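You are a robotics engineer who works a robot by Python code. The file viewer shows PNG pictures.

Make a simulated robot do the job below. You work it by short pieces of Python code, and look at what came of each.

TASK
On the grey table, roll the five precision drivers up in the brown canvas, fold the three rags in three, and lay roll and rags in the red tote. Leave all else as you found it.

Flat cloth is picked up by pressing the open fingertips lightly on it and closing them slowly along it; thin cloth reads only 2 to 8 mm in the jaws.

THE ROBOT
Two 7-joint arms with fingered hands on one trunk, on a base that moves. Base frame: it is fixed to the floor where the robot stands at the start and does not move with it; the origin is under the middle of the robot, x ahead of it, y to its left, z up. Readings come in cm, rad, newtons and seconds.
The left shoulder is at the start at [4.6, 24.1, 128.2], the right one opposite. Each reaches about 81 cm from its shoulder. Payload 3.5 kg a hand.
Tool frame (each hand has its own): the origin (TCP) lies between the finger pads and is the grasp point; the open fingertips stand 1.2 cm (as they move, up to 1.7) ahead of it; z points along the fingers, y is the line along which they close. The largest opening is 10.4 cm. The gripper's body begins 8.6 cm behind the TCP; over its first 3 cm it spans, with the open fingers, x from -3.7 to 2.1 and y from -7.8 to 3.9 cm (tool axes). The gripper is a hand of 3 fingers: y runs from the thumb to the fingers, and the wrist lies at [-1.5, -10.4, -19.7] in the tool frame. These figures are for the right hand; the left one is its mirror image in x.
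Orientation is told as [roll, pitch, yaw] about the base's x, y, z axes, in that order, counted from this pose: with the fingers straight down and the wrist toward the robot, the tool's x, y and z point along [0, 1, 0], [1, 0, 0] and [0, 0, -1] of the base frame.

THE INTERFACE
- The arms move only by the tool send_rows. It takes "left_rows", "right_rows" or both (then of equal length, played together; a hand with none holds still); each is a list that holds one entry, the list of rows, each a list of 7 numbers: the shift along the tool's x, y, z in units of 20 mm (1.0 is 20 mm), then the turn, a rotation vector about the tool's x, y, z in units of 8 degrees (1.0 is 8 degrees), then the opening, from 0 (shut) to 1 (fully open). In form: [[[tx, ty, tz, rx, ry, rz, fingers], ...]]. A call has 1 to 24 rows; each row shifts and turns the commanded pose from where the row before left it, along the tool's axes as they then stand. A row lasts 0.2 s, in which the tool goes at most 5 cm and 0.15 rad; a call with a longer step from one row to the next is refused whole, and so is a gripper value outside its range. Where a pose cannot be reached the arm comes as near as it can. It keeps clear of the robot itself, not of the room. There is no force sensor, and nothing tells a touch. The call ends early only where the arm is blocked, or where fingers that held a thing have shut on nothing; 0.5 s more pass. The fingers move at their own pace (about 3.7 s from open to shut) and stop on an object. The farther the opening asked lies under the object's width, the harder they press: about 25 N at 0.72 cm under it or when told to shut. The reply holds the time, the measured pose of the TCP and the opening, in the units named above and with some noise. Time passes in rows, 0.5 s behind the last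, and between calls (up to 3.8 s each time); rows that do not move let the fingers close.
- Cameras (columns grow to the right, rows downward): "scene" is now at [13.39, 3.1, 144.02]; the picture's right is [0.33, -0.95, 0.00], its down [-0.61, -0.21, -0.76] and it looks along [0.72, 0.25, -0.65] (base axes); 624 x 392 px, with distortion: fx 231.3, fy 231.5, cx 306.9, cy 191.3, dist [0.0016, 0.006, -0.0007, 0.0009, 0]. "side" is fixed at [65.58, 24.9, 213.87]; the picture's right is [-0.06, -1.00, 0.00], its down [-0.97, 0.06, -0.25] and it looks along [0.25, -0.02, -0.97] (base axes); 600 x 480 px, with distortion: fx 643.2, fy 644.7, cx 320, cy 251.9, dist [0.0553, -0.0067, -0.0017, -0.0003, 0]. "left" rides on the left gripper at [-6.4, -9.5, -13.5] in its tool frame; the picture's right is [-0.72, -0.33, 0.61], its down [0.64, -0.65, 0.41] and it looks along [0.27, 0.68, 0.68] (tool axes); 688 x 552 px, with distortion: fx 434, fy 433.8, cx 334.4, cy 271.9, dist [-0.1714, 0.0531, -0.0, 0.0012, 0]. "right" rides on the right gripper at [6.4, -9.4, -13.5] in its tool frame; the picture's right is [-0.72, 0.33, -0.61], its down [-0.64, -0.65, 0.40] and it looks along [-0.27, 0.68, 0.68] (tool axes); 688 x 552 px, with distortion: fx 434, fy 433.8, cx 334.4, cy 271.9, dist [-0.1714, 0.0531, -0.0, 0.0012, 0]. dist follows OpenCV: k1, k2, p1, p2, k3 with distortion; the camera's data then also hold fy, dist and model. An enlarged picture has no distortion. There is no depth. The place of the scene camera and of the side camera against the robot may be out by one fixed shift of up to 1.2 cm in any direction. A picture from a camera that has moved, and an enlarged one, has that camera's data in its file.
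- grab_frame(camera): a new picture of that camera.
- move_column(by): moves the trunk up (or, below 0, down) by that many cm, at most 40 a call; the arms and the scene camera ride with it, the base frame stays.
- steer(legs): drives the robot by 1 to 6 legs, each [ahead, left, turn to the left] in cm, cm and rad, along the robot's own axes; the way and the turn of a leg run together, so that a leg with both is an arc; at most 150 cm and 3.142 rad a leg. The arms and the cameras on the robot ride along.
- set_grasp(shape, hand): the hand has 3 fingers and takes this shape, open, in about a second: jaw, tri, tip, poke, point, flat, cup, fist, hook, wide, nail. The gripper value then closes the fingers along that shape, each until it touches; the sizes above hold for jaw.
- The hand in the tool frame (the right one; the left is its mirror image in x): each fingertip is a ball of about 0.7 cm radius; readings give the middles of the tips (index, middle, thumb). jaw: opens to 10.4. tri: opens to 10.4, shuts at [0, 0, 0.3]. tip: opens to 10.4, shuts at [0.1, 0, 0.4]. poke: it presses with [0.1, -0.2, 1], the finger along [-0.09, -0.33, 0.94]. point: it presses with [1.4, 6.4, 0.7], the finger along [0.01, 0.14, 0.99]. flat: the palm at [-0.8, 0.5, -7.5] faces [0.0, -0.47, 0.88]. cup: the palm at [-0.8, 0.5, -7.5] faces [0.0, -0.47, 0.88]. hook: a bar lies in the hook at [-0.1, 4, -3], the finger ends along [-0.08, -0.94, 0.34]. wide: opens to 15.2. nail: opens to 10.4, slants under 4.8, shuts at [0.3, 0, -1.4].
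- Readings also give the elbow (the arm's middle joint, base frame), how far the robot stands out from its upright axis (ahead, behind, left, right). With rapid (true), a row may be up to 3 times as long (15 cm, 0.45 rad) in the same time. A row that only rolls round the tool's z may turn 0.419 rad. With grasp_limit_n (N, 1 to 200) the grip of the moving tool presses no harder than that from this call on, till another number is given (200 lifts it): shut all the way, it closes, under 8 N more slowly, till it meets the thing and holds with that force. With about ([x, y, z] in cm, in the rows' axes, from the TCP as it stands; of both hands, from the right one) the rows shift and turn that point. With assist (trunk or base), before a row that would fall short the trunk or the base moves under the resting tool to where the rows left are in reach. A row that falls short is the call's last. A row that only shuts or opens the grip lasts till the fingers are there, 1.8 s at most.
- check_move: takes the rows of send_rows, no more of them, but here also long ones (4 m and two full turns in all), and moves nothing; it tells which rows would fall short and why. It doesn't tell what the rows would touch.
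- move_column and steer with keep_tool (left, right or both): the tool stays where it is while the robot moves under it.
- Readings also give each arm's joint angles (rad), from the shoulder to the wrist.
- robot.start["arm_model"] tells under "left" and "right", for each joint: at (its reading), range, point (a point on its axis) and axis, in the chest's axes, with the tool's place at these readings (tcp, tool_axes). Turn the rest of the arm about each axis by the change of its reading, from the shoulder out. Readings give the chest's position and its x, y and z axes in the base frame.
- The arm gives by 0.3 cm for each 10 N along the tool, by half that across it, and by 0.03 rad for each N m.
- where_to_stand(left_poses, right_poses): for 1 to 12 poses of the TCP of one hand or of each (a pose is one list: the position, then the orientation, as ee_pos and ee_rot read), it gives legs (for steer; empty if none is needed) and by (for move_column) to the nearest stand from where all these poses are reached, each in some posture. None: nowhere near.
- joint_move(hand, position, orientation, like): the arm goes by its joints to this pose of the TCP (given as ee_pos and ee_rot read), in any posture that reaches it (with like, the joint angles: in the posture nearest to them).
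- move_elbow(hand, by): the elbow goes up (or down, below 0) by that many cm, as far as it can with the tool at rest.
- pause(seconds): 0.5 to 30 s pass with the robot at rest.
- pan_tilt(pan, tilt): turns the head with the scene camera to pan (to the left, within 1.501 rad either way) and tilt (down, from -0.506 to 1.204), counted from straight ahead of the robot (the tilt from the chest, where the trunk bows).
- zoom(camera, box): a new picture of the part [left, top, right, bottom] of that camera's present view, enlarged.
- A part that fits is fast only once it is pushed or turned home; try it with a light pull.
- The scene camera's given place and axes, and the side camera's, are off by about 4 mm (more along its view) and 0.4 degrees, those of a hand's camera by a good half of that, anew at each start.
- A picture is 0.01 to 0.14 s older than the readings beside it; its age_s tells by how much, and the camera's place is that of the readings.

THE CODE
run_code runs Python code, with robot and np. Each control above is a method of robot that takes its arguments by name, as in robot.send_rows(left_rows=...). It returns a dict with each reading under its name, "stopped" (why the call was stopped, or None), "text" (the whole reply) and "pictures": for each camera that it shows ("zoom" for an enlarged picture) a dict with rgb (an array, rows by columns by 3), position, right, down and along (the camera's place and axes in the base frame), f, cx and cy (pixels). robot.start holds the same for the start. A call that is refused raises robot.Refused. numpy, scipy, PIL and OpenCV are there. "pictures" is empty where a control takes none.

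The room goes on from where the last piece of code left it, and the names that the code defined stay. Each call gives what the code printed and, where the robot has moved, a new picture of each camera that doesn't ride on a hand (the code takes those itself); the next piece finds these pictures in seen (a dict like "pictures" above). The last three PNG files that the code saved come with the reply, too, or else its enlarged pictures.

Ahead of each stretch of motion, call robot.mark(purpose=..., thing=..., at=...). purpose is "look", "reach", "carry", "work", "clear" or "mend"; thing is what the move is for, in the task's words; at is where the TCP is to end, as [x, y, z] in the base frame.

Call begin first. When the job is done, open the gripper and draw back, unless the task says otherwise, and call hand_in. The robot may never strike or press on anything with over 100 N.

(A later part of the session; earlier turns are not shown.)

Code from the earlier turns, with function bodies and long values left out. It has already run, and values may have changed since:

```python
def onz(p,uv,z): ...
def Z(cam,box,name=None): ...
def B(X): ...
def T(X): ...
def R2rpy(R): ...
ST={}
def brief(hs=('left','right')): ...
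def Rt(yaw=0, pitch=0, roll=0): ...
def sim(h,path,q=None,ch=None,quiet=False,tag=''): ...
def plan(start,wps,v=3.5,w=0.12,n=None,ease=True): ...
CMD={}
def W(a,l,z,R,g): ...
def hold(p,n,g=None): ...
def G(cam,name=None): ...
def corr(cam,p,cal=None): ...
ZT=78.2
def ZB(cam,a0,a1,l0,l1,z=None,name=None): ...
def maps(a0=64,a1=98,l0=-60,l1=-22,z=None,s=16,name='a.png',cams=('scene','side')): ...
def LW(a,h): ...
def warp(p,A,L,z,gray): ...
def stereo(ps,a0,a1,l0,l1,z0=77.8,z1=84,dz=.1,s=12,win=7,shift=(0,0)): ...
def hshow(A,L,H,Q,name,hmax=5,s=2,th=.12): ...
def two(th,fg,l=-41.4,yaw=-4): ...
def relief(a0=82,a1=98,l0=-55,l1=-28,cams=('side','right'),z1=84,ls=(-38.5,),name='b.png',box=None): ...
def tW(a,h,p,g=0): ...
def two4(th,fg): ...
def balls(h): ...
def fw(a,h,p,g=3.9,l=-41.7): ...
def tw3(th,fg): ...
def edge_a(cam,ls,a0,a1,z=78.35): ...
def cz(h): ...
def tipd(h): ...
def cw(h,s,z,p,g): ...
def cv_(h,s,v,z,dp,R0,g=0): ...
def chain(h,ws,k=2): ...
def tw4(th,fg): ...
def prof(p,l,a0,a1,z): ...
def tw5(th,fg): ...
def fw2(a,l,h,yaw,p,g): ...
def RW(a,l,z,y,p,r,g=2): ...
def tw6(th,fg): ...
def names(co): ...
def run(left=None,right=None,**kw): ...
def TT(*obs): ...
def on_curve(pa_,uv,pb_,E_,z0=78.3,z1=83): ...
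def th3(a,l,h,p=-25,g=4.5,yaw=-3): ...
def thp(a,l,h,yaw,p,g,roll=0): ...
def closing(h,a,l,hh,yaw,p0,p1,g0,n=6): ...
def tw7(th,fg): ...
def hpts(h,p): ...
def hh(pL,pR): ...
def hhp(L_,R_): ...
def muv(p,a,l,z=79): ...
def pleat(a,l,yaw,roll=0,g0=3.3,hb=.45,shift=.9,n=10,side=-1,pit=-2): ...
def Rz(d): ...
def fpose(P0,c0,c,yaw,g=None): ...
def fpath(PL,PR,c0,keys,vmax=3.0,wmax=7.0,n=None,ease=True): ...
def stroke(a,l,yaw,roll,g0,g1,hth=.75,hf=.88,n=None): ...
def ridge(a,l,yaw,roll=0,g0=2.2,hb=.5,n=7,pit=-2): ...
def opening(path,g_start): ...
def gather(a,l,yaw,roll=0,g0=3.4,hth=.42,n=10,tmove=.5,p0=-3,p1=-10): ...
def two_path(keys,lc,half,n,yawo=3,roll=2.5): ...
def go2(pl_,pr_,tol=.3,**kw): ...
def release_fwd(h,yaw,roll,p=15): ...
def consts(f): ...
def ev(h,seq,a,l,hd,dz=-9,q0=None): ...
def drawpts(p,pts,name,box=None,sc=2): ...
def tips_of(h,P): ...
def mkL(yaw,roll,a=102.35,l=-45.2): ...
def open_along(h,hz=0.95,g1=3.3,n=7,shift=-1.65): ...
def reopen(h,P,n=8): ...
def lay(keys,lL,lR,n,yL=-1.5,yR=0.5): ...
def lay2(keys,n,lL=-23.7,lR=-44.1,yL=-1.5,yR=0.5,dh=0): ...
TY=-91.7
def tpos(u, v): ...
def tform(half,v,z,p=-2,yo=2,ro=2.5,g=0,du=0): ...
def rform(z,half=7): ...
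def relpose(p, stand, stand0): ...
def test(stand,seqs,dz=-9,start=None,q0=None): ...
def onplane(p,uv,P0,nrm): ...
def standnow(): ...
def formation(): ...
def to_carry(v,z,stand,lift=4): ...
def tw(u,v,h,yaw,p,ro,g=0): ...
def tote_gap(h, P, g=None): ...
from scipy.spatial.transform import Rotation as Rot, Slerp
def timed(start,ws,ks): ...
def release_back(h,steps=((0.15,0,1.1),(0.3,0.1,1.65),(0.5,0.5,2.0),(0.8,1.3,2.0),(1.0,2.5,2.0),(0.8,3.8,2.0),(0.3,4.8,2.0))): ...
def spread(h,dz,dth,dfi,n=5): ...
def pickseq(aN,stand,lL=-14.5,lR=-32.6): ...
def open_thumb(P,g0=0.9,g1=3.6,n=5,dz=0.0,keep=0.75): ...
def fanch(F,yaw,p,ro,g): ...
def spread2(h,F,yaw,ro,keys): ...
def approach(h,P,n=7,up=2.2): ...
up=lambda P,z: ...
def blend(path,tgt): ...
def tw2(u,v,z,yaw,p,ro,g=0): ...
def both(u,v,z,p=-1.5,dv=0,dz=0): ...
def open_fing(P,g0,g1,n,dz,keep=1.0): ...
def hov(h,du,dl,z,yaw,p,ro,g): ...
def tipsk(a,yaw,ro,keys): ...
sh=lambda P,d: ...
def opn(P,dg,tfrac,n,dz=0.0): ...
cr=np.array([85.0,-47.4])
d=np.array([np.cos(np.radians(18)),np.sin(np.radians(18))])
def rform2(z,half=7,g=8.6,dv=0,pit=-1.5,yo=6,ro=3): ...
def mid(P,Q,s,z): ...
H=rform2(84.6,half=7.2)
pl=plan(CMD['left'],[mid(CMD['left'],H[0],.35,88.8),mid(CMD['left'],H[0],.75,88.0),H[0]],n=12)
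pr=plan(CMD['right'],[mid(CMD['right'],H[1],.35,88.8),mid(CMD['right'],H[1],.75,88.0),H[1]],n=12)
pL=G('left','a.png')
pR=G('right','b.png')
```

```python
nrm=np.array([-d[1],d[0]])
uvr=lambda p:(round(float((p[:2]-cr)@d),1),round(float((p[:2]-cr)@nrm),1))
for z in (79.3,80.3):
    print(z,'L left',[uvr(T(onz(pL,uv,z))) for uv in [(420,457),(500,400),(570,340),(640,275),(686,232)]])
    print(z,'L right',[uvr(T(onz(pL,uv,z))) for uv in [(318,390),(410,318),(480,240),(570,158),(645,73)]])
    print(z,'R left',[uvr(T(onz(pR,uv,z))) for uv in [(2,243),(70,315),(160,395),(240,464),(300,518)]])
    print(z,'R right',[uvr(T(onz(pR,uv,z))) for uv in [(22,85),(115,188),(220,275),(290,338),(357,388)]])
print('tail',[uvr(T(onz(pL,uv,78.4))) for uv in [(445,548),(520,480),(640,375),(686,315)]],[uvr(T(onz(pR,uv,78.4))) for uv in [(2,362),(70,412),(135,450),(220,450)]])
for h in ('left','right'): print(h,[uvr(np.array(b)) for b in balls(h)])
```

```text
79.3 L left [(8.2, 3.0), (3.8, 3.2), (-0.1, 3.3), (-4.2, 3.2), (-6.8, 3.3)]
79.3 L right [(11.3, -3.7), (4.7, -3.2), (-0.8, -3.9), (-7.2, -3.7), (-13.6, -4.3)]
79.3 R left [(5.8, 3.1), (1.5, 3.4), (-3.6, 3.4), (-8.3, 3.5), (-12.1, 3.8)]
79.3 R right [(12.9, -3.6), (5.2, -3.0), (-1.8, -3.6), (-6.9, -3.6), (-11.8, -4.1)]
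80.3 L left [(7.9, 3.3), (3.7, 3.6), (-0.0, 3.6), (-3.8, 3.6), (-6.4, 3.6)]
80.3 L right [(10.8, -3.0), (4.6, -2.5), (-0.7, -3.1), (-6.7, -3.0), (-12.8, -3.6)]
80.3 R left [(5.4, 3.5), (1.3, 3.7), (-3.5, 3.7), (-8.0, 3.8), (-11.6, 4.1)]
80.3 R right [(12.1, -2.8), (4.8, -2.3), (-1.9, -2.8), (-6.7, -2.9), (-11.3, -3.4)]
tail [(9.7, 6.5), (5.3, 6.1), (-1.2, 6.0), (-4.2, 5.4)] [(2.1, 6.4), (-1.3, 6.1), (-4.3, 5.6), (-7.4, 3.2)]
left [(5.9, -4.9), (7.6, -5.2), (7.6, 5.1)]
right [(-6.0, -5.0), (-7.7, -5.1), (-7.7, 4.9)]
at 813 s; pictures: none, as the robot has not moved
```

```python
Gp=rform2(79.15,half=7.2,g=7.9,dv=0.05)
pl=plan(CMD['left'],[Gp[0]],n=5); pr=plan(CMD['right'],[Gp[1]],n=5)
ok=go2(pl,pr,grasp_limit_n=12)
print(balls('left'),balls('right'))
if ok:
    ok=go2(hold(Gp[0],4,0),hold(Gp[1],4,0),grasp_limit_n=12)
    print(balls('left'),balls('right'),ST['clock'])
pL=G('left','a.png'); pR=G('right','b.png'); ZB('side',68,102,-60,-34,z=80,name='c.png');
```

```text
right 5 rows err 0.02 lim 0.06(j6) {'wall': 15.7, 'back': 44.4, 'table': 12.0, 'tote': 14.8} q [ 1.04 -0.28 -1.8   1.54  0.33 -1.84  2.07] el [ 54. -62. 101.]
 left 5 rows err 0.01 lim 0.22(j4) {'wall': 43.4, 'back': 23.3, 'table': 12.0, 'tote': 20.4} q [ 0.62  1.34 -1.19  2.18  0.48 -0.58  0.82] el [ 96.  -9. 111.]
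hh (0.7, 8, 8)
left at [ 91.73 -45.18  79.27] err [-0.11 -0.06  0.12] rot [0.4 0.  0.1] w 7.99
right at [ 78.18 -49.66  79.27] err [ 0.05 -0.08  0.12] rot [ 0.3 -0.2  0.2] w 7.99
[9.39 9.46] [8.76 9.01]
[[92.11, -49.88, 0.85], [93.76, -49.56, 0.68], [90.73, -40.6, 0.69]] [[80.5, -53.31, 0.67], [79.06, -54.18, 0.73], [76.38, -45.58, 0.61]]
 right 4 rows err 0.00 lim 0.13(j6) {'wall': 17.9, 'back': 44.4, 'table': 12.0, 'tote': 14.8} q [ 0.91 -0.25 -1.69  1.53  0.15 -1.87  1.93] el [ 52. -61.  98.]
 left 4 rows err 0.00 lim 0.34(j4) {'wall': 43.5, 'back': 23.5, 'table': 12.0, 'tote': 20.4} q [ 0.62  1.34 -1.19  2.18  0.48 -0.58  0.82] el [ 96.  -9. 111.]
hh (0.7, 8, 8)
left at [ 91.66 -45.18  79.27] err [-0.18 -0.06  0.12] rot [ 0.3 -0.1  0.1] w 0.22
right at [ 78.21 -49.72  79.39] err [ 0.08 -0.14  0.24] rot [ 0.3 -0.3 -0.1] w 0.33
[2.03 2.15] [3.16 3.13]
[[91.05, -45.15, 0.84], [92.67, -44.72, 0.73], [91.21, -43.14, 0.7]] [[79.06, -49.49, 0.8], [77.13, -50.11, 0.74], [77.15, -46.98, 0.67]] 818.8
at 819 s; pictures: scene, side, a.png, b.png, c.png
```

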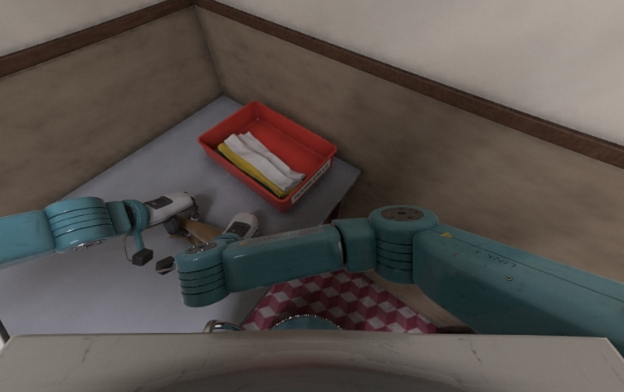

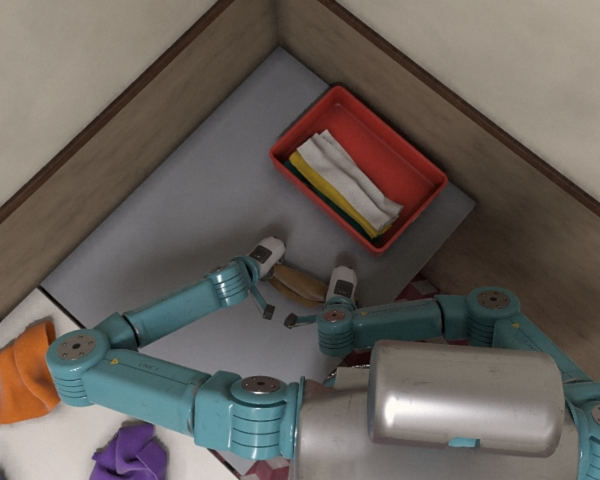

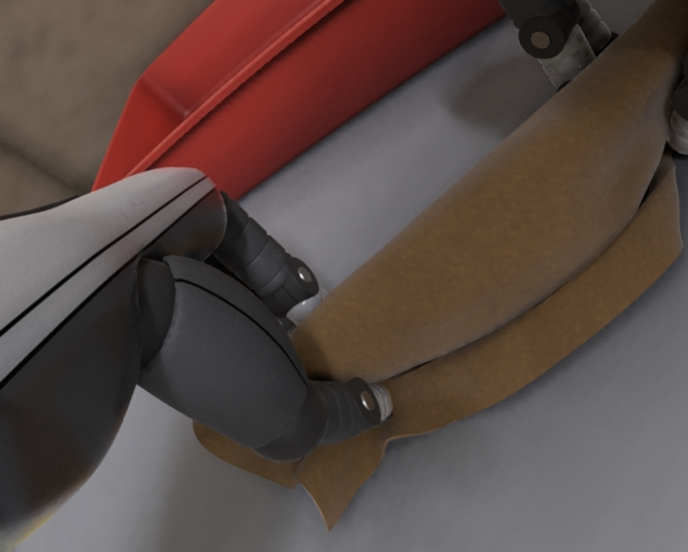

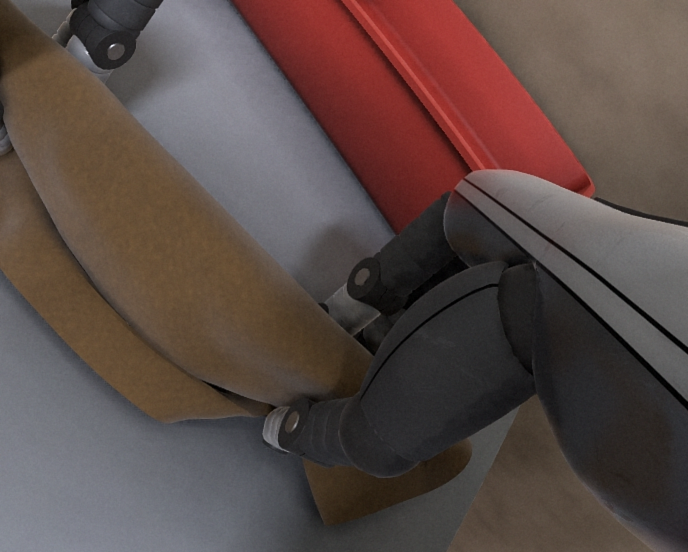

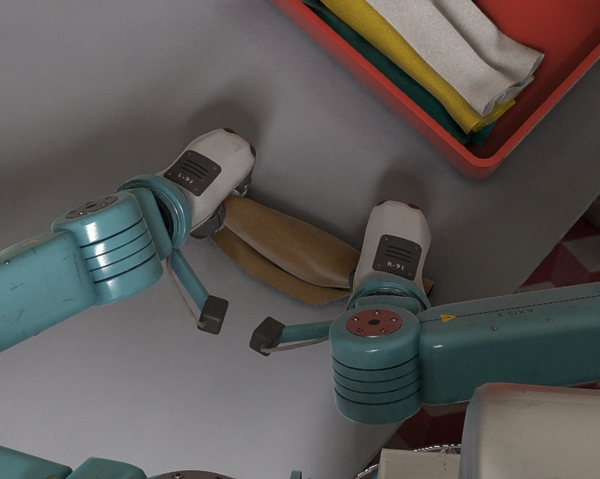

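```python
robot.mark(purpose='carry',thing='canvas roll',at=B([*tpos(0,-5.6),80]).tolist())
pl=plan(CMD['left'],[up(CMD['left'],82.4)],n=6); pr=plan(CMD['right'],[up(CMD['right'],82.4)],n=6)
ok=go2(pl,pr)
print(balls('left'),balls('right'))
pL=G('left','a.png'); pR=G('right','b.png'); ZB('side',68,102,-60,-34,z=82,name='c.png');
```

```text
right 6 rows err 0.01 lim 0.05(j6) {'wall': 17.4, 'back': 44.4, 'table': 12.3, 'tote': 14.9} q [ 0.95 -0.26 -1.64  1.61  0.18 -1.96  1.9 ] el [ 53. -61.  99.]
 left 6 rows err 0.02 lim 0.26(j4) {'wall': 43.5, 'back': 23.4, 'table': 12.3, 'tote': 20.5} q [ 0.67  1.4  -1.17  2.26  0.58 -0.63  0.79] el [ 97.  -9. 113.]
hh (0.7, 8, 8)
left at [ 91.75 -45.25  82.37] err [-0.08 -0.13 -0.03] rot [ 0.2 -0.2  0.1] w 0.22
right at [ 78.25 -49.72  82.34] err [ 0.11 -0.15 -0.06] rot [ 0.2 -0.1  0. ] w 0.18
[2.15 2.29] [3.12 3.09]
[[91.15, -45.23, 3.94], [92.77, -44.79, 3.83], [91.24, -43.08, 3.77]] [[79.09, -49.5, 3.75], [77.17, -50.12, 3.69], [77.19, -47.03, 3.7]]
at 820 s; pictures: scene, side, a.png, b.png, c.png
```

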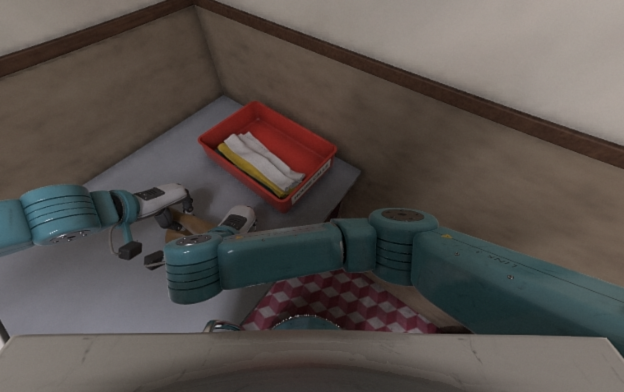

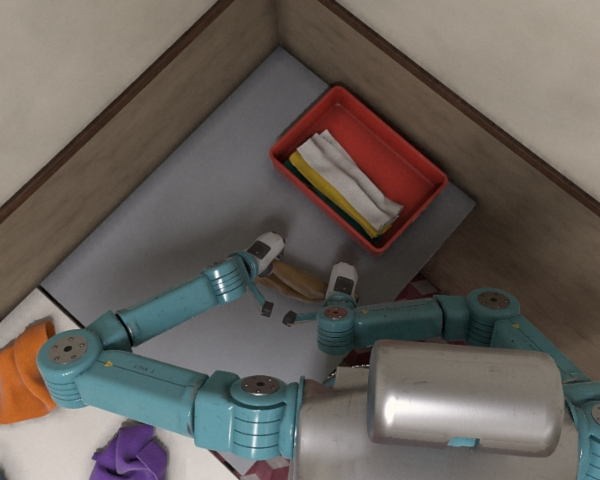

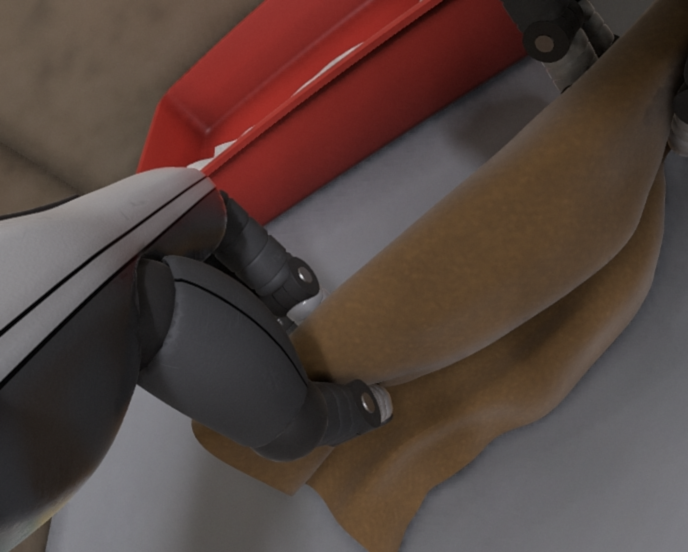

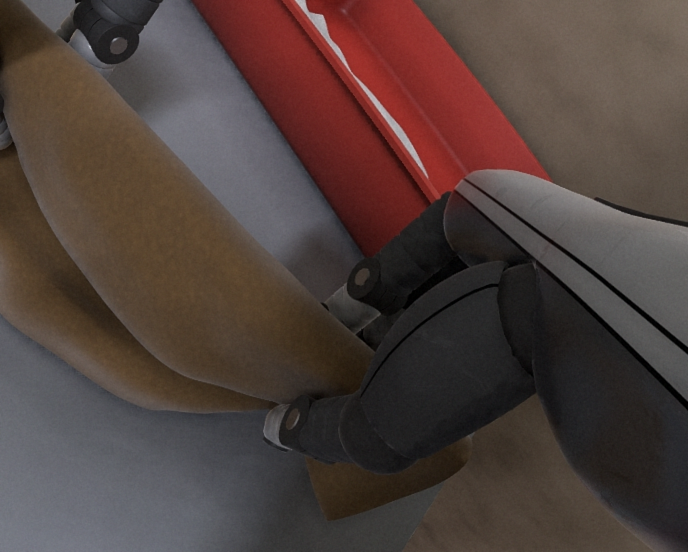

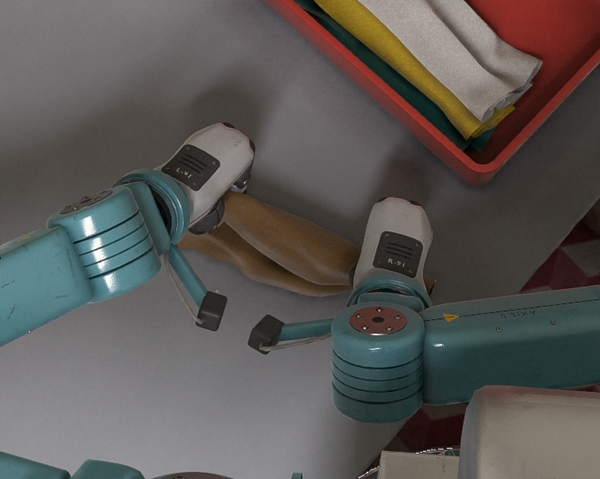

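```python
c0,fy,sp=formation(); print(c0,fy,sp)
keys=[(c0[0],c0[1],c0[2],0),(c0[0]+.8,c0[1]-.3,89,-2),(88.5,-52.5,95.6,-9)]
pl,pr=fpath(CMD['left'],CMD['right'],c0,keys,vmax=1.9,wmax=4)
print(len(pl))
ok=go2(pl,pr)
print(balls('left'),balls('right'))
pL=G('left','a.png'); pR=G('right','b.png'); pS=corr('scene',Z('scene',[150,130,310,240],'c.png'))
```

```text
[ 84.98 -47.35  82.4 ] -72.0 14.400000000000007
12
 right 12 rows err 0.00 lim 0.03(j6) {'wall': 13.3, 'back': 39.4, 'table': 15.8, 'tote': 16.8} q [ 1.56 -0.34 -1.61  1.58  0.87 -1.98  2.2 ] el [ 59. -65. 115.]
 left 12 rows err 0.01 lim 0.18(j4) {'wall': 37.0, 'back': 21.5, 'table': 15.8, 'tote': 22.0} q [ 1.04  1.31 -0.97  2.14  1.32 -0.95  0.23] el [ 98. -12. 114.]
hh (0.7, 8, 8)
left at [ 95.53 -51.46  95.57] err [-0.08 -0.09 -0.03] rot [ 0.1 -0.1  0.2] w 0.15
right at [ 81.44 -53.73  95.57] err [ 0.05 -0.11 -0.03] rot [ 0.2  0.1 -0.1] w 0.18
[2.02 1.93] [3.12 3.08]
[[94.84, -51.5, 17.15], [96.61, -51.16, 17.03], [95.5, -49.59, 17.12]] [[82.31, -53.65, 16.98], [80.4, -53.96, 16.87], [80.82, -50.91, 16.93]]
at 823 s; pictures: scene, side, a.png, b.png, c.png
```

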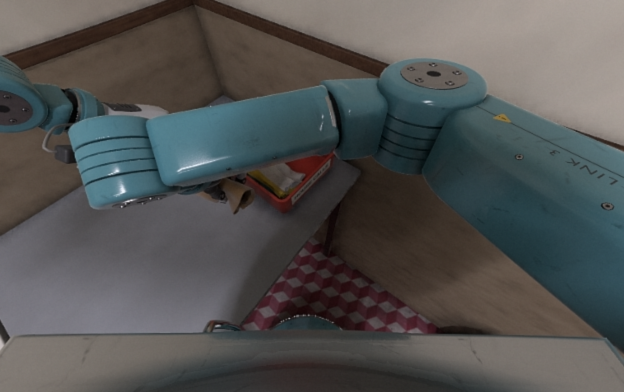

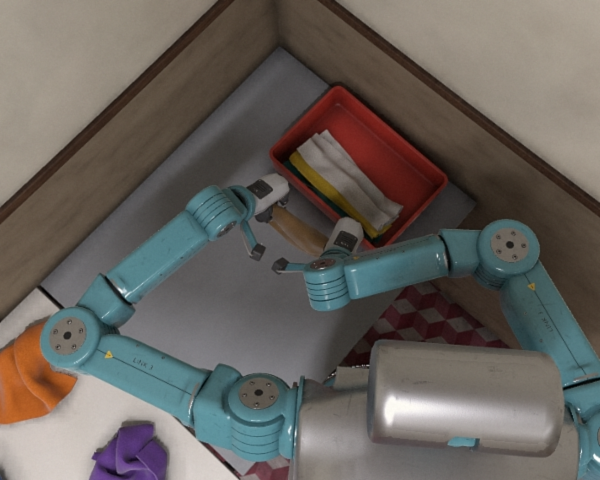

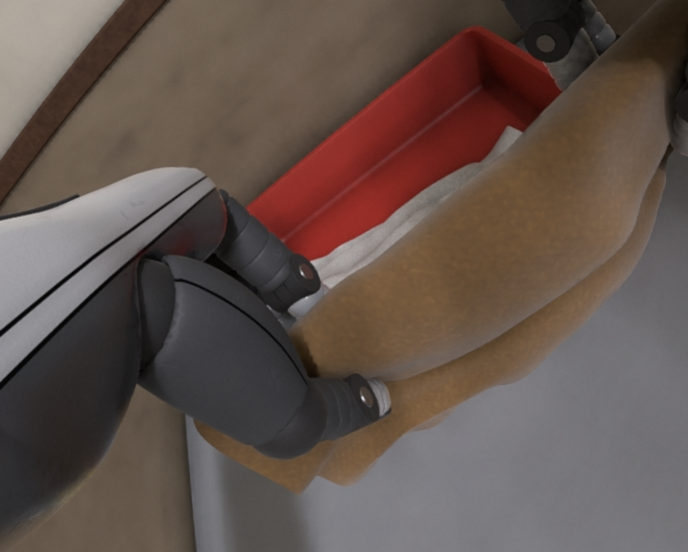

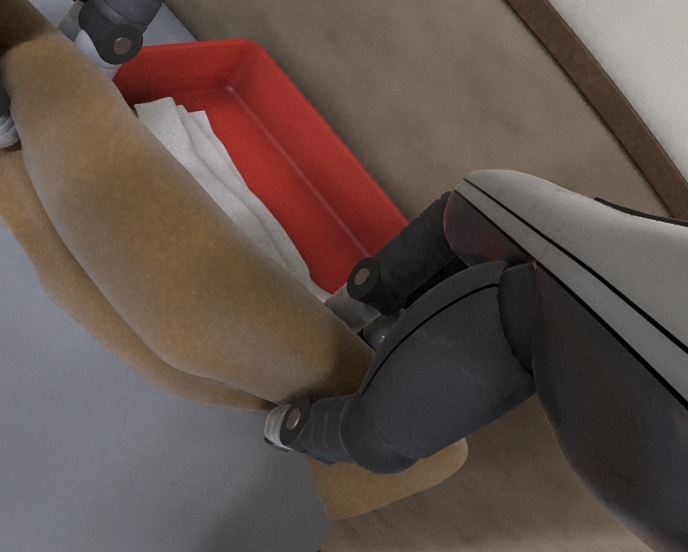

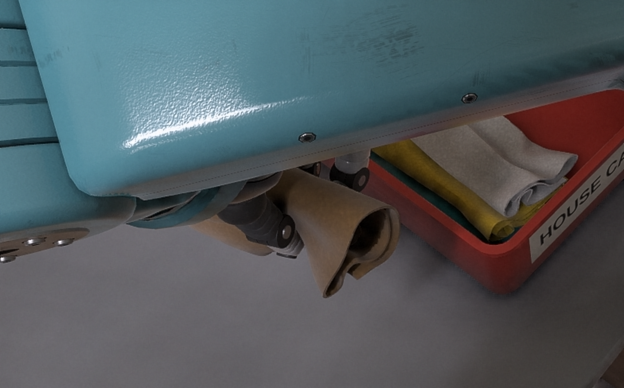

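```python
print(TT((pL,(505,384)),(pR,(42,285))), TT((pL,(600,305)),(pR,(160,385))))
pD=corr('side',Z('side',[225,160,385,288],'a.png')); pS2=corr('scene',Z('scene',[195,165,265,225],'b.png')); maps(66,104,-62,-32,z=ZT,s=16,name='c.png')
print(CMD['left'][0],CMD['right'][0],formation())
```

```text
[ 91.15 -48.89  12.59] [ 84.9  -52.76   5.24]
[ 95.61 -51.37  95.6 ] [ 81.39 -53.63  95.6 ] (array([ 88.5, -52.5,  95.6]), np.float64(-80.99999999999997), np.float64(14.399999999999997))
at 823 s; pictures: a.png, b.png, c.png
```

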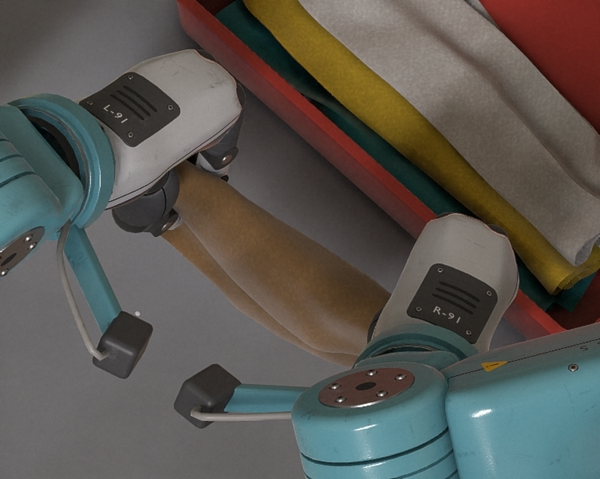

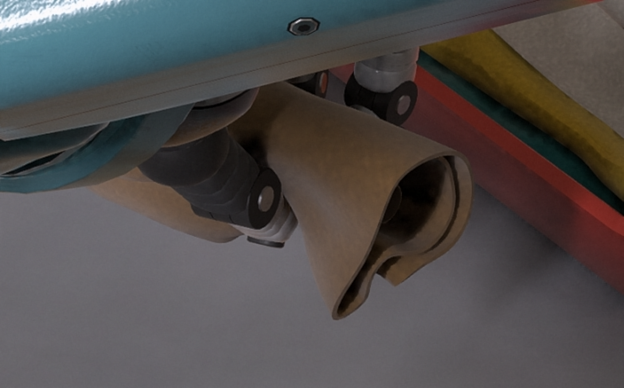

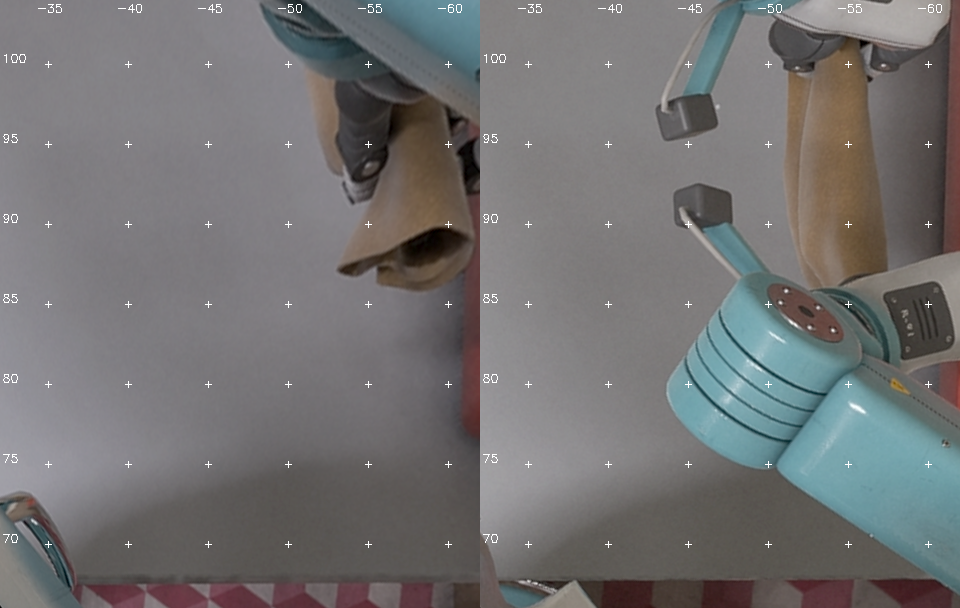

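```python
c0,fy,sp=formation(); dyy=TY-fy
def kk(u,v,z): a=tpos(u,v); return (a[0],a[1],z,dyy)
keys=[(c0[0],c0[1],c0[2],0),(90.6,-62,94.6,dyy*.7),kk(0,0.2,91.5),kk(0,-2.4,87),kk(0,-4.3,84.2),kk(0,-4.95,82),kk(0,-4.95,80.05)]
pl,pr=fpath(CMD['left'],CMD['right'],c0,keys,vmax=1.7,wmax=4)
# lean both hands a little away from the right wall on the way down
def lean(P,c,deg):
    ax=np.array([np.cos(np.radians(-1.7)),np.sin(np.radians(-1.7)),0]); R=Rot.from_rotvec(ax*np.radians(deg)).as_matrix()
    return (P[0],R@P[1],P[2])
N=len(pl); s=np.clip((np.arange(N)-4)/(N-10),0,1); s=s*s*(3-2*s)
pl=[lean(p,None,-4*x) for p,x in zip(pl,s)]; pr=[lean(p,None,-4*x) for p,x in zip(pr,s)]
print(N,np.degrees(R2rpy(pl[-1][1])).round(1),np.degrees(R2rpy(pr[-1][1])).round(1))
for p,q in list(zip(pl,pr))[::2]+[(pl[-1],pr[-1])]: print(p[0].round(1),q[0].round(1),tote_gap('left',p,1),tote_gap('right',q,2))
sim('left',pl); sim('right',pr); print(hhp(pl,pr))
```

```text
26 [ -2.6  -5.5 -97.7] [  2.6  -5.5 -85.7]
[ 95.7 -51.8  95.6] [ 81.5 -54.   95.6] 9.7 9.7
[ 96.4 -54.5  95.5] [ 82.1 -56.1  95.5] 9.6 9.6
[ 97.  -57.3  95.2] [ 82.6 -58.3  95.2] 9.3 9.3
[ 97.5 -60.   94.9] [ 83.1 -60.6  94.9] 9.0 8.9
[ 97.9 -62.7  94.5] [ 83.5 -63.   94.5] 8.5 8.5
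[ 98.4 -65.6  93.9] [ 84.  -65.6  93.9] 8.3 8.3
[ 98.7 -68.5  93.1] [ 84.3 -68.2  93.1] 8.9 8.6
[ 99.  -70.9  92.1] [ 84.6 -70.5  92.1] 8.2 8.1
[ 99.  -72.6  90.5] [ 84.6 -72.2  90.5] 7.1 7.0
[ 98.9 -73.9  87.9] [ 84.5 -73.5  87.9] 5.7 5.7
[ 98.9 -75.5  85.5] [ 84.5 -75.1  85.5] 4.4 4.0
[ 98.9 -76.7  83.1] [ 84.5 -76.3  83.1] 2.2 2.0
[ 98.8 -77.   80.5] [ 84.5 -76.5  80.5] 1.4 1.2
[ 98.8 -77.   80. ] [ 84.5 -76.5  80. ] 1.4 1.1
 left 26 rows err 0.02 lim 0.39(j4) {'wall': 12.0, 'back': 18.0, 'table': 12.3, 'tote': 5.3} q [ 1.2   0.22 -0.99  0.54  1.49 -0.8  -0.81] el [ 90. -41. 106.]
 right 26 rows err 0.02 lim 0.03(j6) {'wall': 8.8, 'back': 34.2, 'table': 12.3, 'tote': 5.3} q [ 1.36 -0.2  -1.81  0.89  0.65 -1.39  1.95] el [ 55. -68. 108.]
(0.7, 8, 8)
at 823 s; pictures: none, as the robot has not moved
```

```python
robot.mark(purpose='carry',thing='canvas roll',at=B([*tpos(0,-4.95),80.05]).tolist())
ok=go2(pl,pr)
print(balls('left'),balls('right'))
pL=G('left','a.png'); pR=G('right','b.png'); maps(74,110,-86,-58,z=80.8,s=20,name='c.png',cams=('side',));
```

```text
right 26 rows err 0.02 lim 0.03(j6) {'wall': 8.8, 'back': 34.2, 'table': 12.3, 'tote': 5.3} q [ 1.36 -0.2  -1.81  0.89  0.65 -1.39  1.95] el [ 55. -68. 108.]
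 left 26 rows err 0.02 lim 0.39(j4) {'wall': 12.0, 'back': 18.0, 'table': 12.3, 'tote': 5.3} q [ 1.2   0.22 -0.99  0.54  1.49 -0.8  -0.81] el [ 90. -41. 106.]
hh (0.7, 8, 8)
left at [ 98.8  -77.    80.06] err [-0.05 -0.04  0.01] rot [ 0.1 -0.2  0.1] w 0.15
right at [ 84.58 -76.69  80.19] err [ 0.13 -0.16  0.14] rot [-0.   0.1  0.2] w 0.18
[1.98 2.07] [3.17 3.09]
[[98.12, -76.92, 1.64], [99.92, -76.93, 1.51], [98.93, -75.11, 1.49]] [[85.45, -76.79, 1.6], [83.53, -76.76, 1.5], [84.42, -73.81, 1.28]]
at 829 s; pictures: scene, side, a.png, b.png, c.png
```

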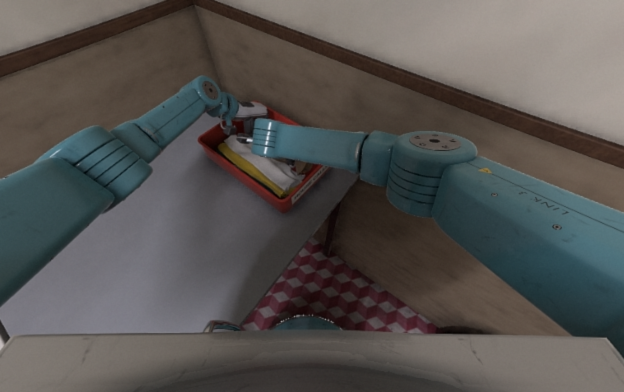

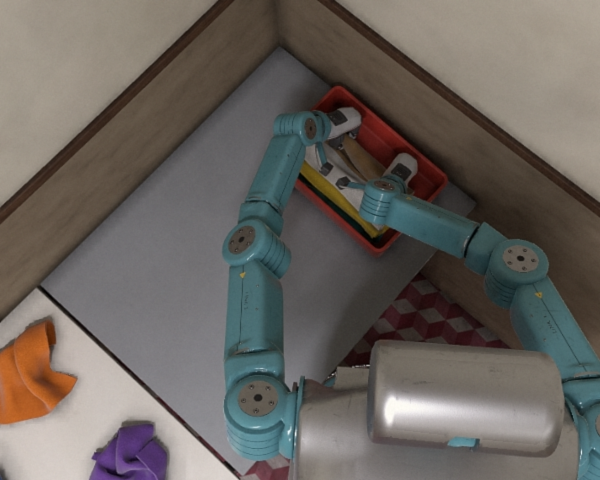

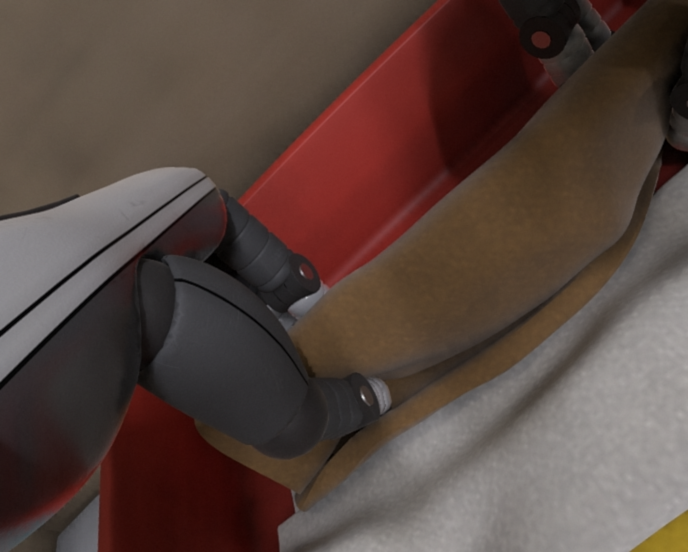

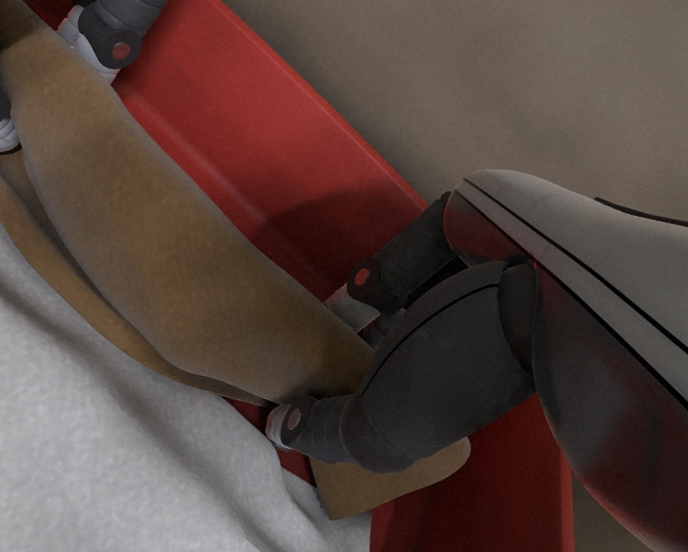

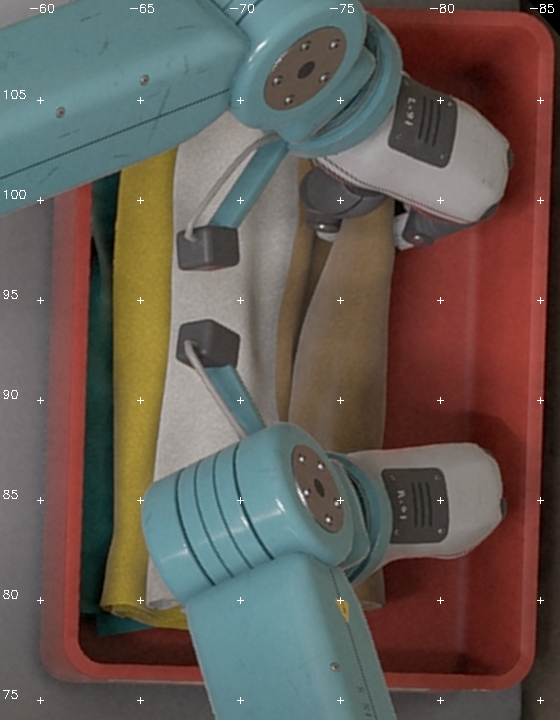

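```python
def rel(P,g0,g1,n,dl,dz,deg):
    return [ (P[0]+np.array([0,dl,dz])*i/n, lean(P,None,deg*i/n)[1], g0+(g1-g0)*i/n) for i in range(1,n+1)]
pl=rel(CMD['left'],0.8,4.3,8,-0.05,0.25,-3); pr=rel(CMD['right'],0.9,4.8,8,-0.05,0.4,-3)
pl+=hold(pl[-1],1); pr+=hold(pr[-1],1)
print([tote_gap('left',p) for p in pl],[tote_gap('right',p) for p in pr]); print(np.round(tips_of('left',pl[-1]),1),np.round(tips_of('right',pr[-1]),1))
robot.mark(purpose='clear',thing='canvas roll',at=B([*tpos(0,-4.0),90]).tolist())
ok=go2(pl,pr)
print(balls('left'),balls('right'))
pL=G('left','a.png'); pR=G('right','b.png'); maps(74,110,-86,-58,z=80.8,s=20,name='c.png',cams=('side',));
```

```text
[1.4, 1.3, 1.2, 1.1, 1.0, 0.9, 0.8, 0.7, 0.7] [1.3, 1.2, 1.1, 1.0, 0.9, 0.8, 0.7, 0.5, 0.5]
[[ 97.9 -79.8  80.3]
 [ 99.6 -80.   80.3]
 [ 99.2 -74.2  79.6]] [[ 85.3 -79.6  80.5]
 [ 83.6 -79.8  80.5]
 [ 84.2 -73.5  79.7]]
 right 9 rows err 0.00 lim 0.21(j2) {'wall': 11.4, 'back': 34.4, 'table': 12.3, 'tote': 5.3} q [ 1.27 -0.19 -1.66  0.9   0.43 -1.47  1.89] el [ 55. -67. 106.]
 left 9 rows err 0.00 lim 0.51(j4) {'wall': 12.1, 'back': 18.1, 'table': 12.1, 'tote': 5.1} q [ 1.16  0.26 -0.95  0.63  1.49 -0.77 -0.81] el [ 91. -40. 105.]
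hh (0.7, 8, 8)
left at [ 98.81 -77.15  80.28] err [-0.04 -0.13 -0.02] rot [ 0.4 -0.   0.2] w 4.22
right at [ 84.53 -76.72  80.45] err [ 0.07 -0.14  0.  ] rot [-0.  -0.1  0. ] w 4.66
[5.71 5.79] [6.32 6.34]
[[97.86, -79.88, 2.15], [99.47, -80.12, 2.05], [99.14, -74.37, 1.39]] [[85.35, -79.79, 2.33], [83.66, -79.87, 2.29], [84.3, -73.61, 1.51]]
at 831 s; pictures: scene, side, a.png, b.png, c.png
```

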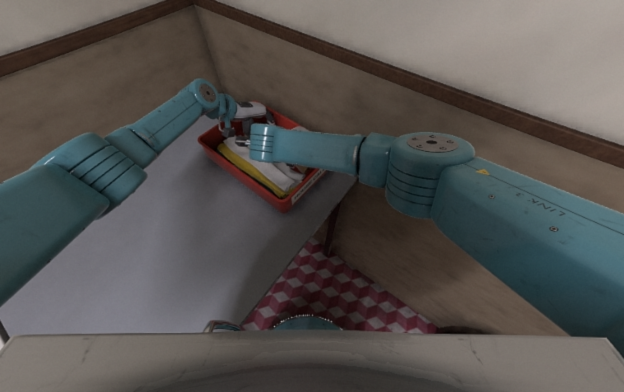

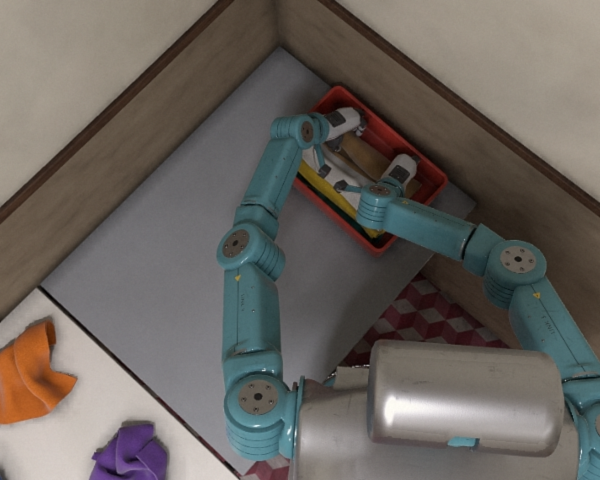

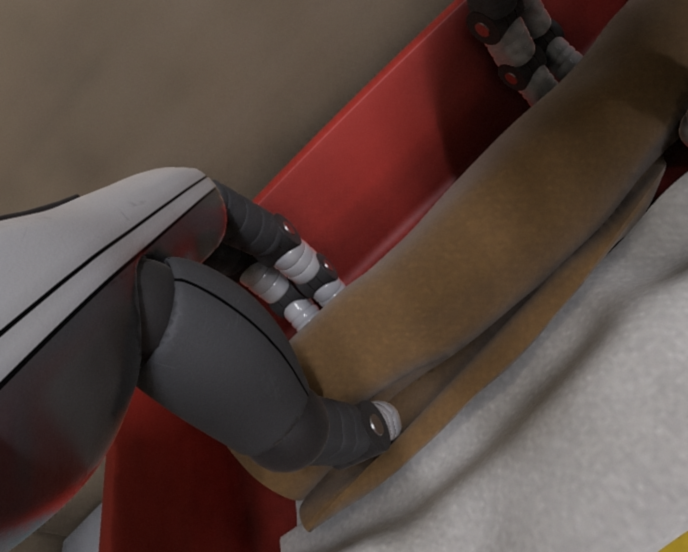

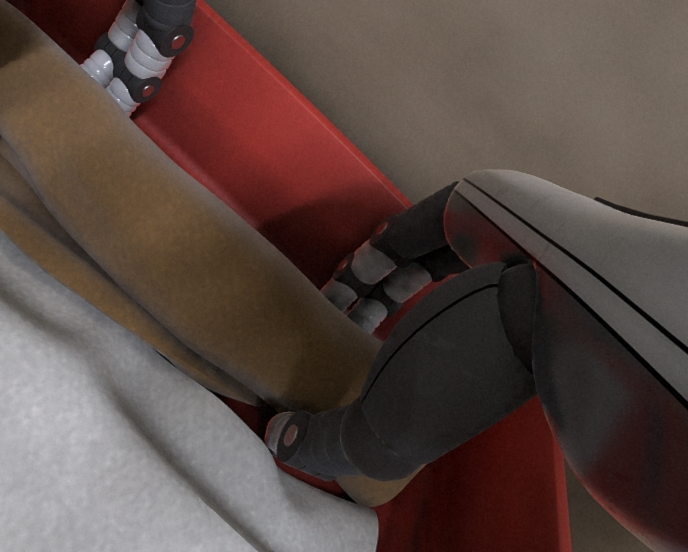

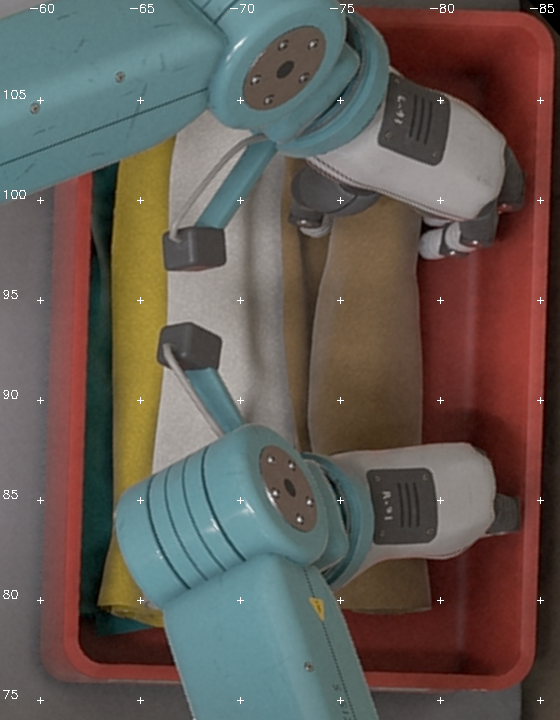

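```python
def outp(P):
    return timed(P,[(P[0]+[0,.35,1.0],P[1],P[2]+.8),(P[0]+[0,.5,4.2],P[1],P[2]+1.8),(P[0]+[0,2.0,10.5],P[1],P[2]+2.6)],[2,3,4])
pl=outp(CMD['left']); pr=outp(CMD['right'])
print([tote_gap('left',p) for p in pl],[tote_gap('right',p) for p in pr])
ok=go2(pl,pr)
pL=G('left','a.png'); pR=G('right','b.png'); pS=corr('scene',Z('scene',[200,110,340,215],'c.png'))
```

```text
[0.8, 0.8, 0.9, 0.9, 1.2, 1.5, 2.7, 4.4, 6.2] [0.6, 0.6, 0.7, 0.7, 1.0, 1.4, 2.8, 4.4, 6.3]
 right 9 rows err 0.02 lim 0.21(j2) {'wall': 8.8, 'back': 34.4, 'table': 12.7, 'tote': 5.7} q [ 1.43 -0.13 -1.55  1.19  0.52 -1.74  1.86] el [ 55. -70. 111.]
 left 9 rows err 0.00 lim 0.64(j4) {'wall': 12.9, 'back': 18.1, 'table': 12.5, 'tote': 5.5} q [ 1.23  0.49 -1.    1.1   1.38 -0.92 -0.41] el [ 95. -35. 108.]
hh (0.7, 8, 8)
left at [ 98.8  -75.09  90.76] err [-0.05 -0.08 -0.04] rot [0.1 0.2 0.1] w 7.03
right at [ 84.5  -74.66  90.91] err [ 0.04 -0.07 -0.04] rot [ 0.  -0.1  0. ] w 7.47
[8.26 8.38] [8.81 8.86]
at 834 s; pictures: scene, side, a.png, b.png, c.png
```

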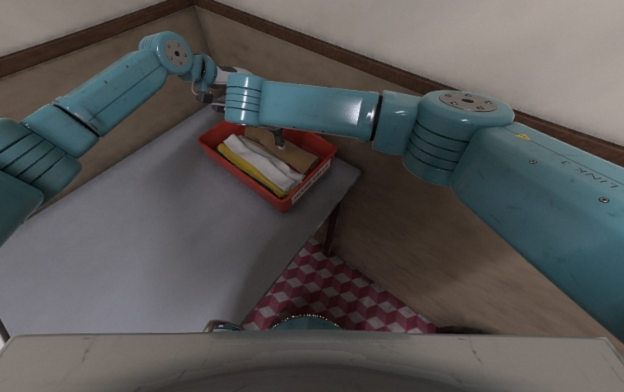

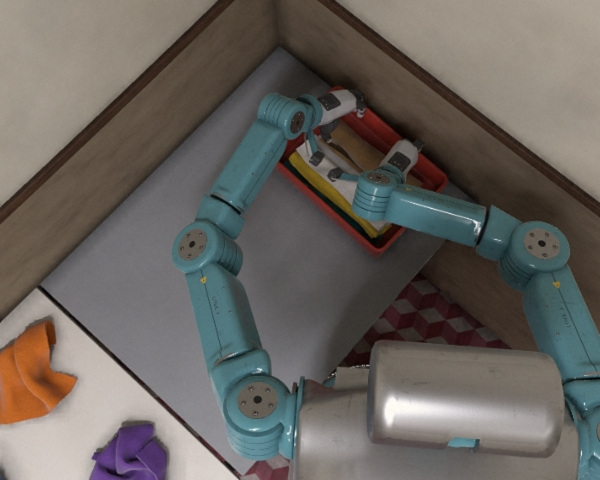

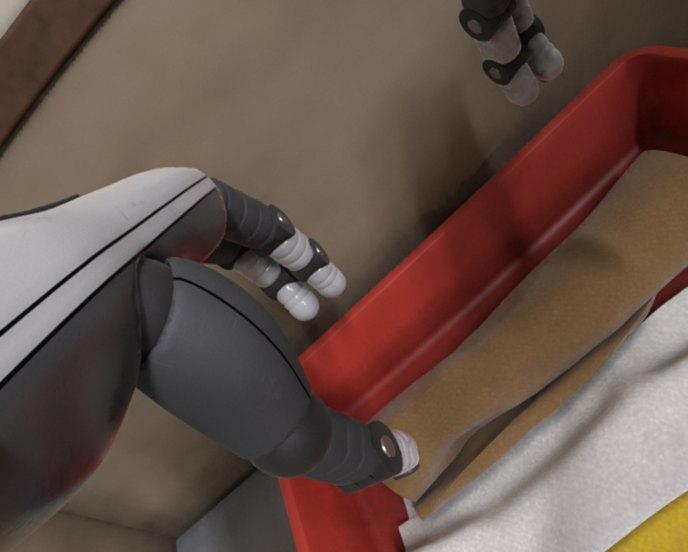

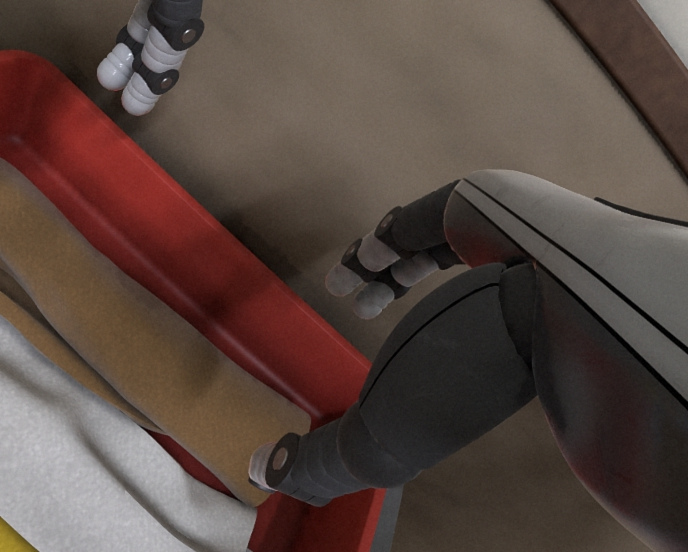

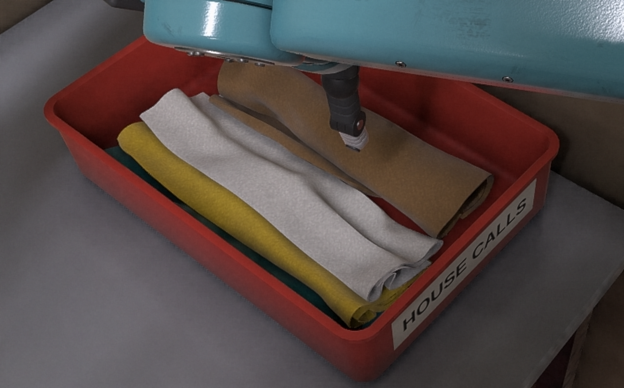

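```python
Z('scene',[268,140,328,200],'a.png'); maps(74,110,-86,-58,z=80.8,s=20,name='b.png',cams=('side',)); Z('left',[330,330,600,552],'c.png');
```

```text
at 834 s; pictures: a.png, b.png, c.png
```

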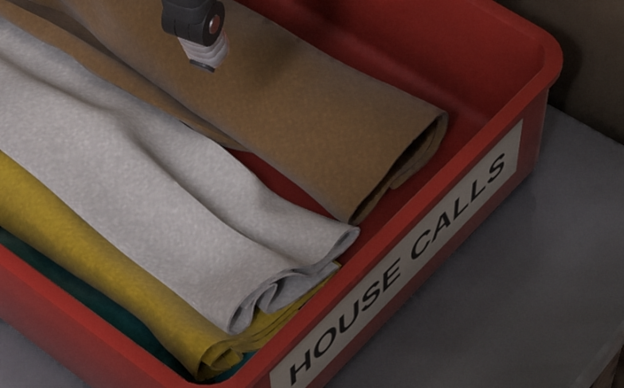

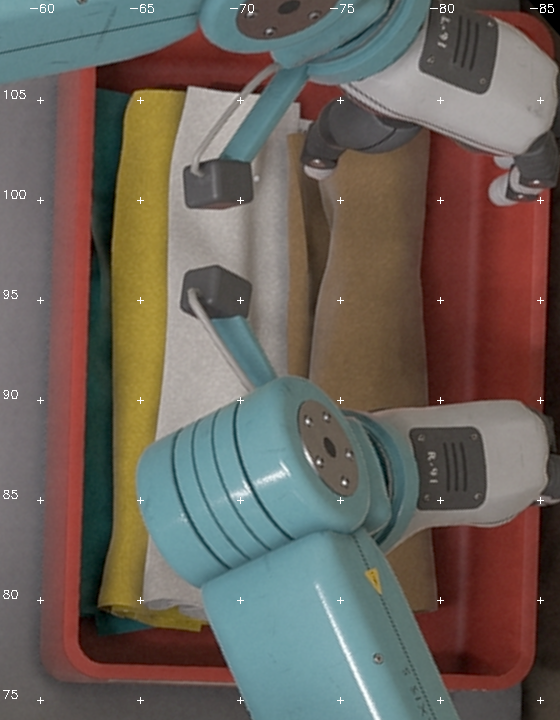

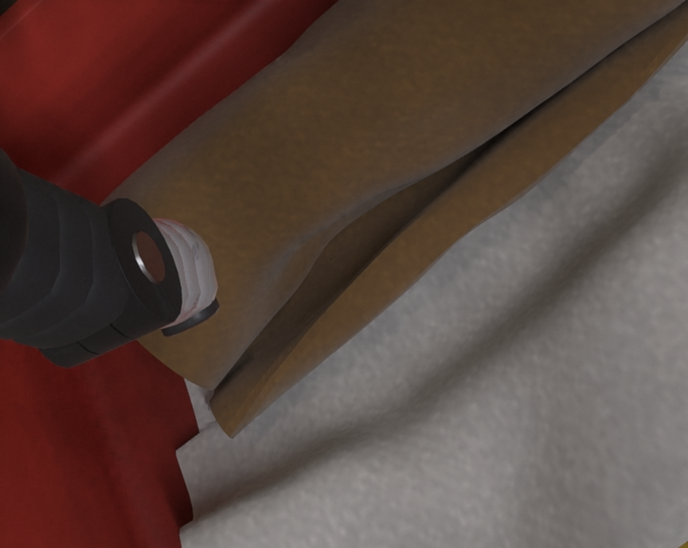

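```python
tl=W(88,-41,99,Rt(-66,-5,-2),10.4); tr=W(68,-58,99,Rt(-58,-5,2),10.4)
pl=plan(CMD['left'],[tl],n=14); pr=plan(CMD['right'],[tr],n=14)
robot.mark(purpose='clear',thing='red tote',at=B([78,-49.5,99]).tolist())
ok=go2(pl,pr)
brief()
maps(74,110,-86,-58,z=80.8,s=20,name='a.png',cams=('side',)); pS=corr('scene',Z('scene',[190,95,345,215],'b.png')); pD=ZB('side',74,112,-86,-58,z=80,name='c.png')
```

```text
right 14 rows err 0.01 lim 0.03(j6) {'wall': 3.2, 'back': 35.1, 'table': 23.1, 'tote': 16.1} q [ 1.74  0.08 -1.65  2.34  0.98 -1.98  2.27] el [ 51. -75. 120.]
 left 14 rows err 5.75 lim 0.03(j3) {'wall': 15.9, 'back': 18.7, 'table': 22.9, 'tote': 15.9} q [ 2.72  1.77 -2.53  2.47  1.36 -1.12  0.53] el [ 94.  -4. 114.]
hh (0.8, 8, 8)
NOT RUN
left T [ 98.8  -75.09  90.76] rpy [ -2.5  -8.4 -97.6] w 7.03 elbow [ 95. -35. 108.] q [1.246, 0.496, -1.028, 1.094, 1.398, -0.906, -0.403] tips [[-0.6, 4.03, 0.34], [1.07, 4.1, 0.43], [0.0, -4.21, 0.35]]
right T [ 84.5  -74.66  90.91] rpy [  2.4  -8.4 -85.6] w 7.47 elbow [ 55. -70. 111.] q [1.422, -0.133, -1.545, 1.189, 0.517, -1.735, 1.859] tips [[0.6, 4.39, 0.4], [-1.06, 4.4, 0.47], [-0.01, -4.4, 0.27]]
t 833.7 base [ 46.96 -31.22] -52.8 chest [ 49.96 -35.37 119.43] bow 7.9 out [72.0, 24.0, 44.0, 30.0] stopped None
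at 834 s; pictures: a.png, b.png, c.png
```

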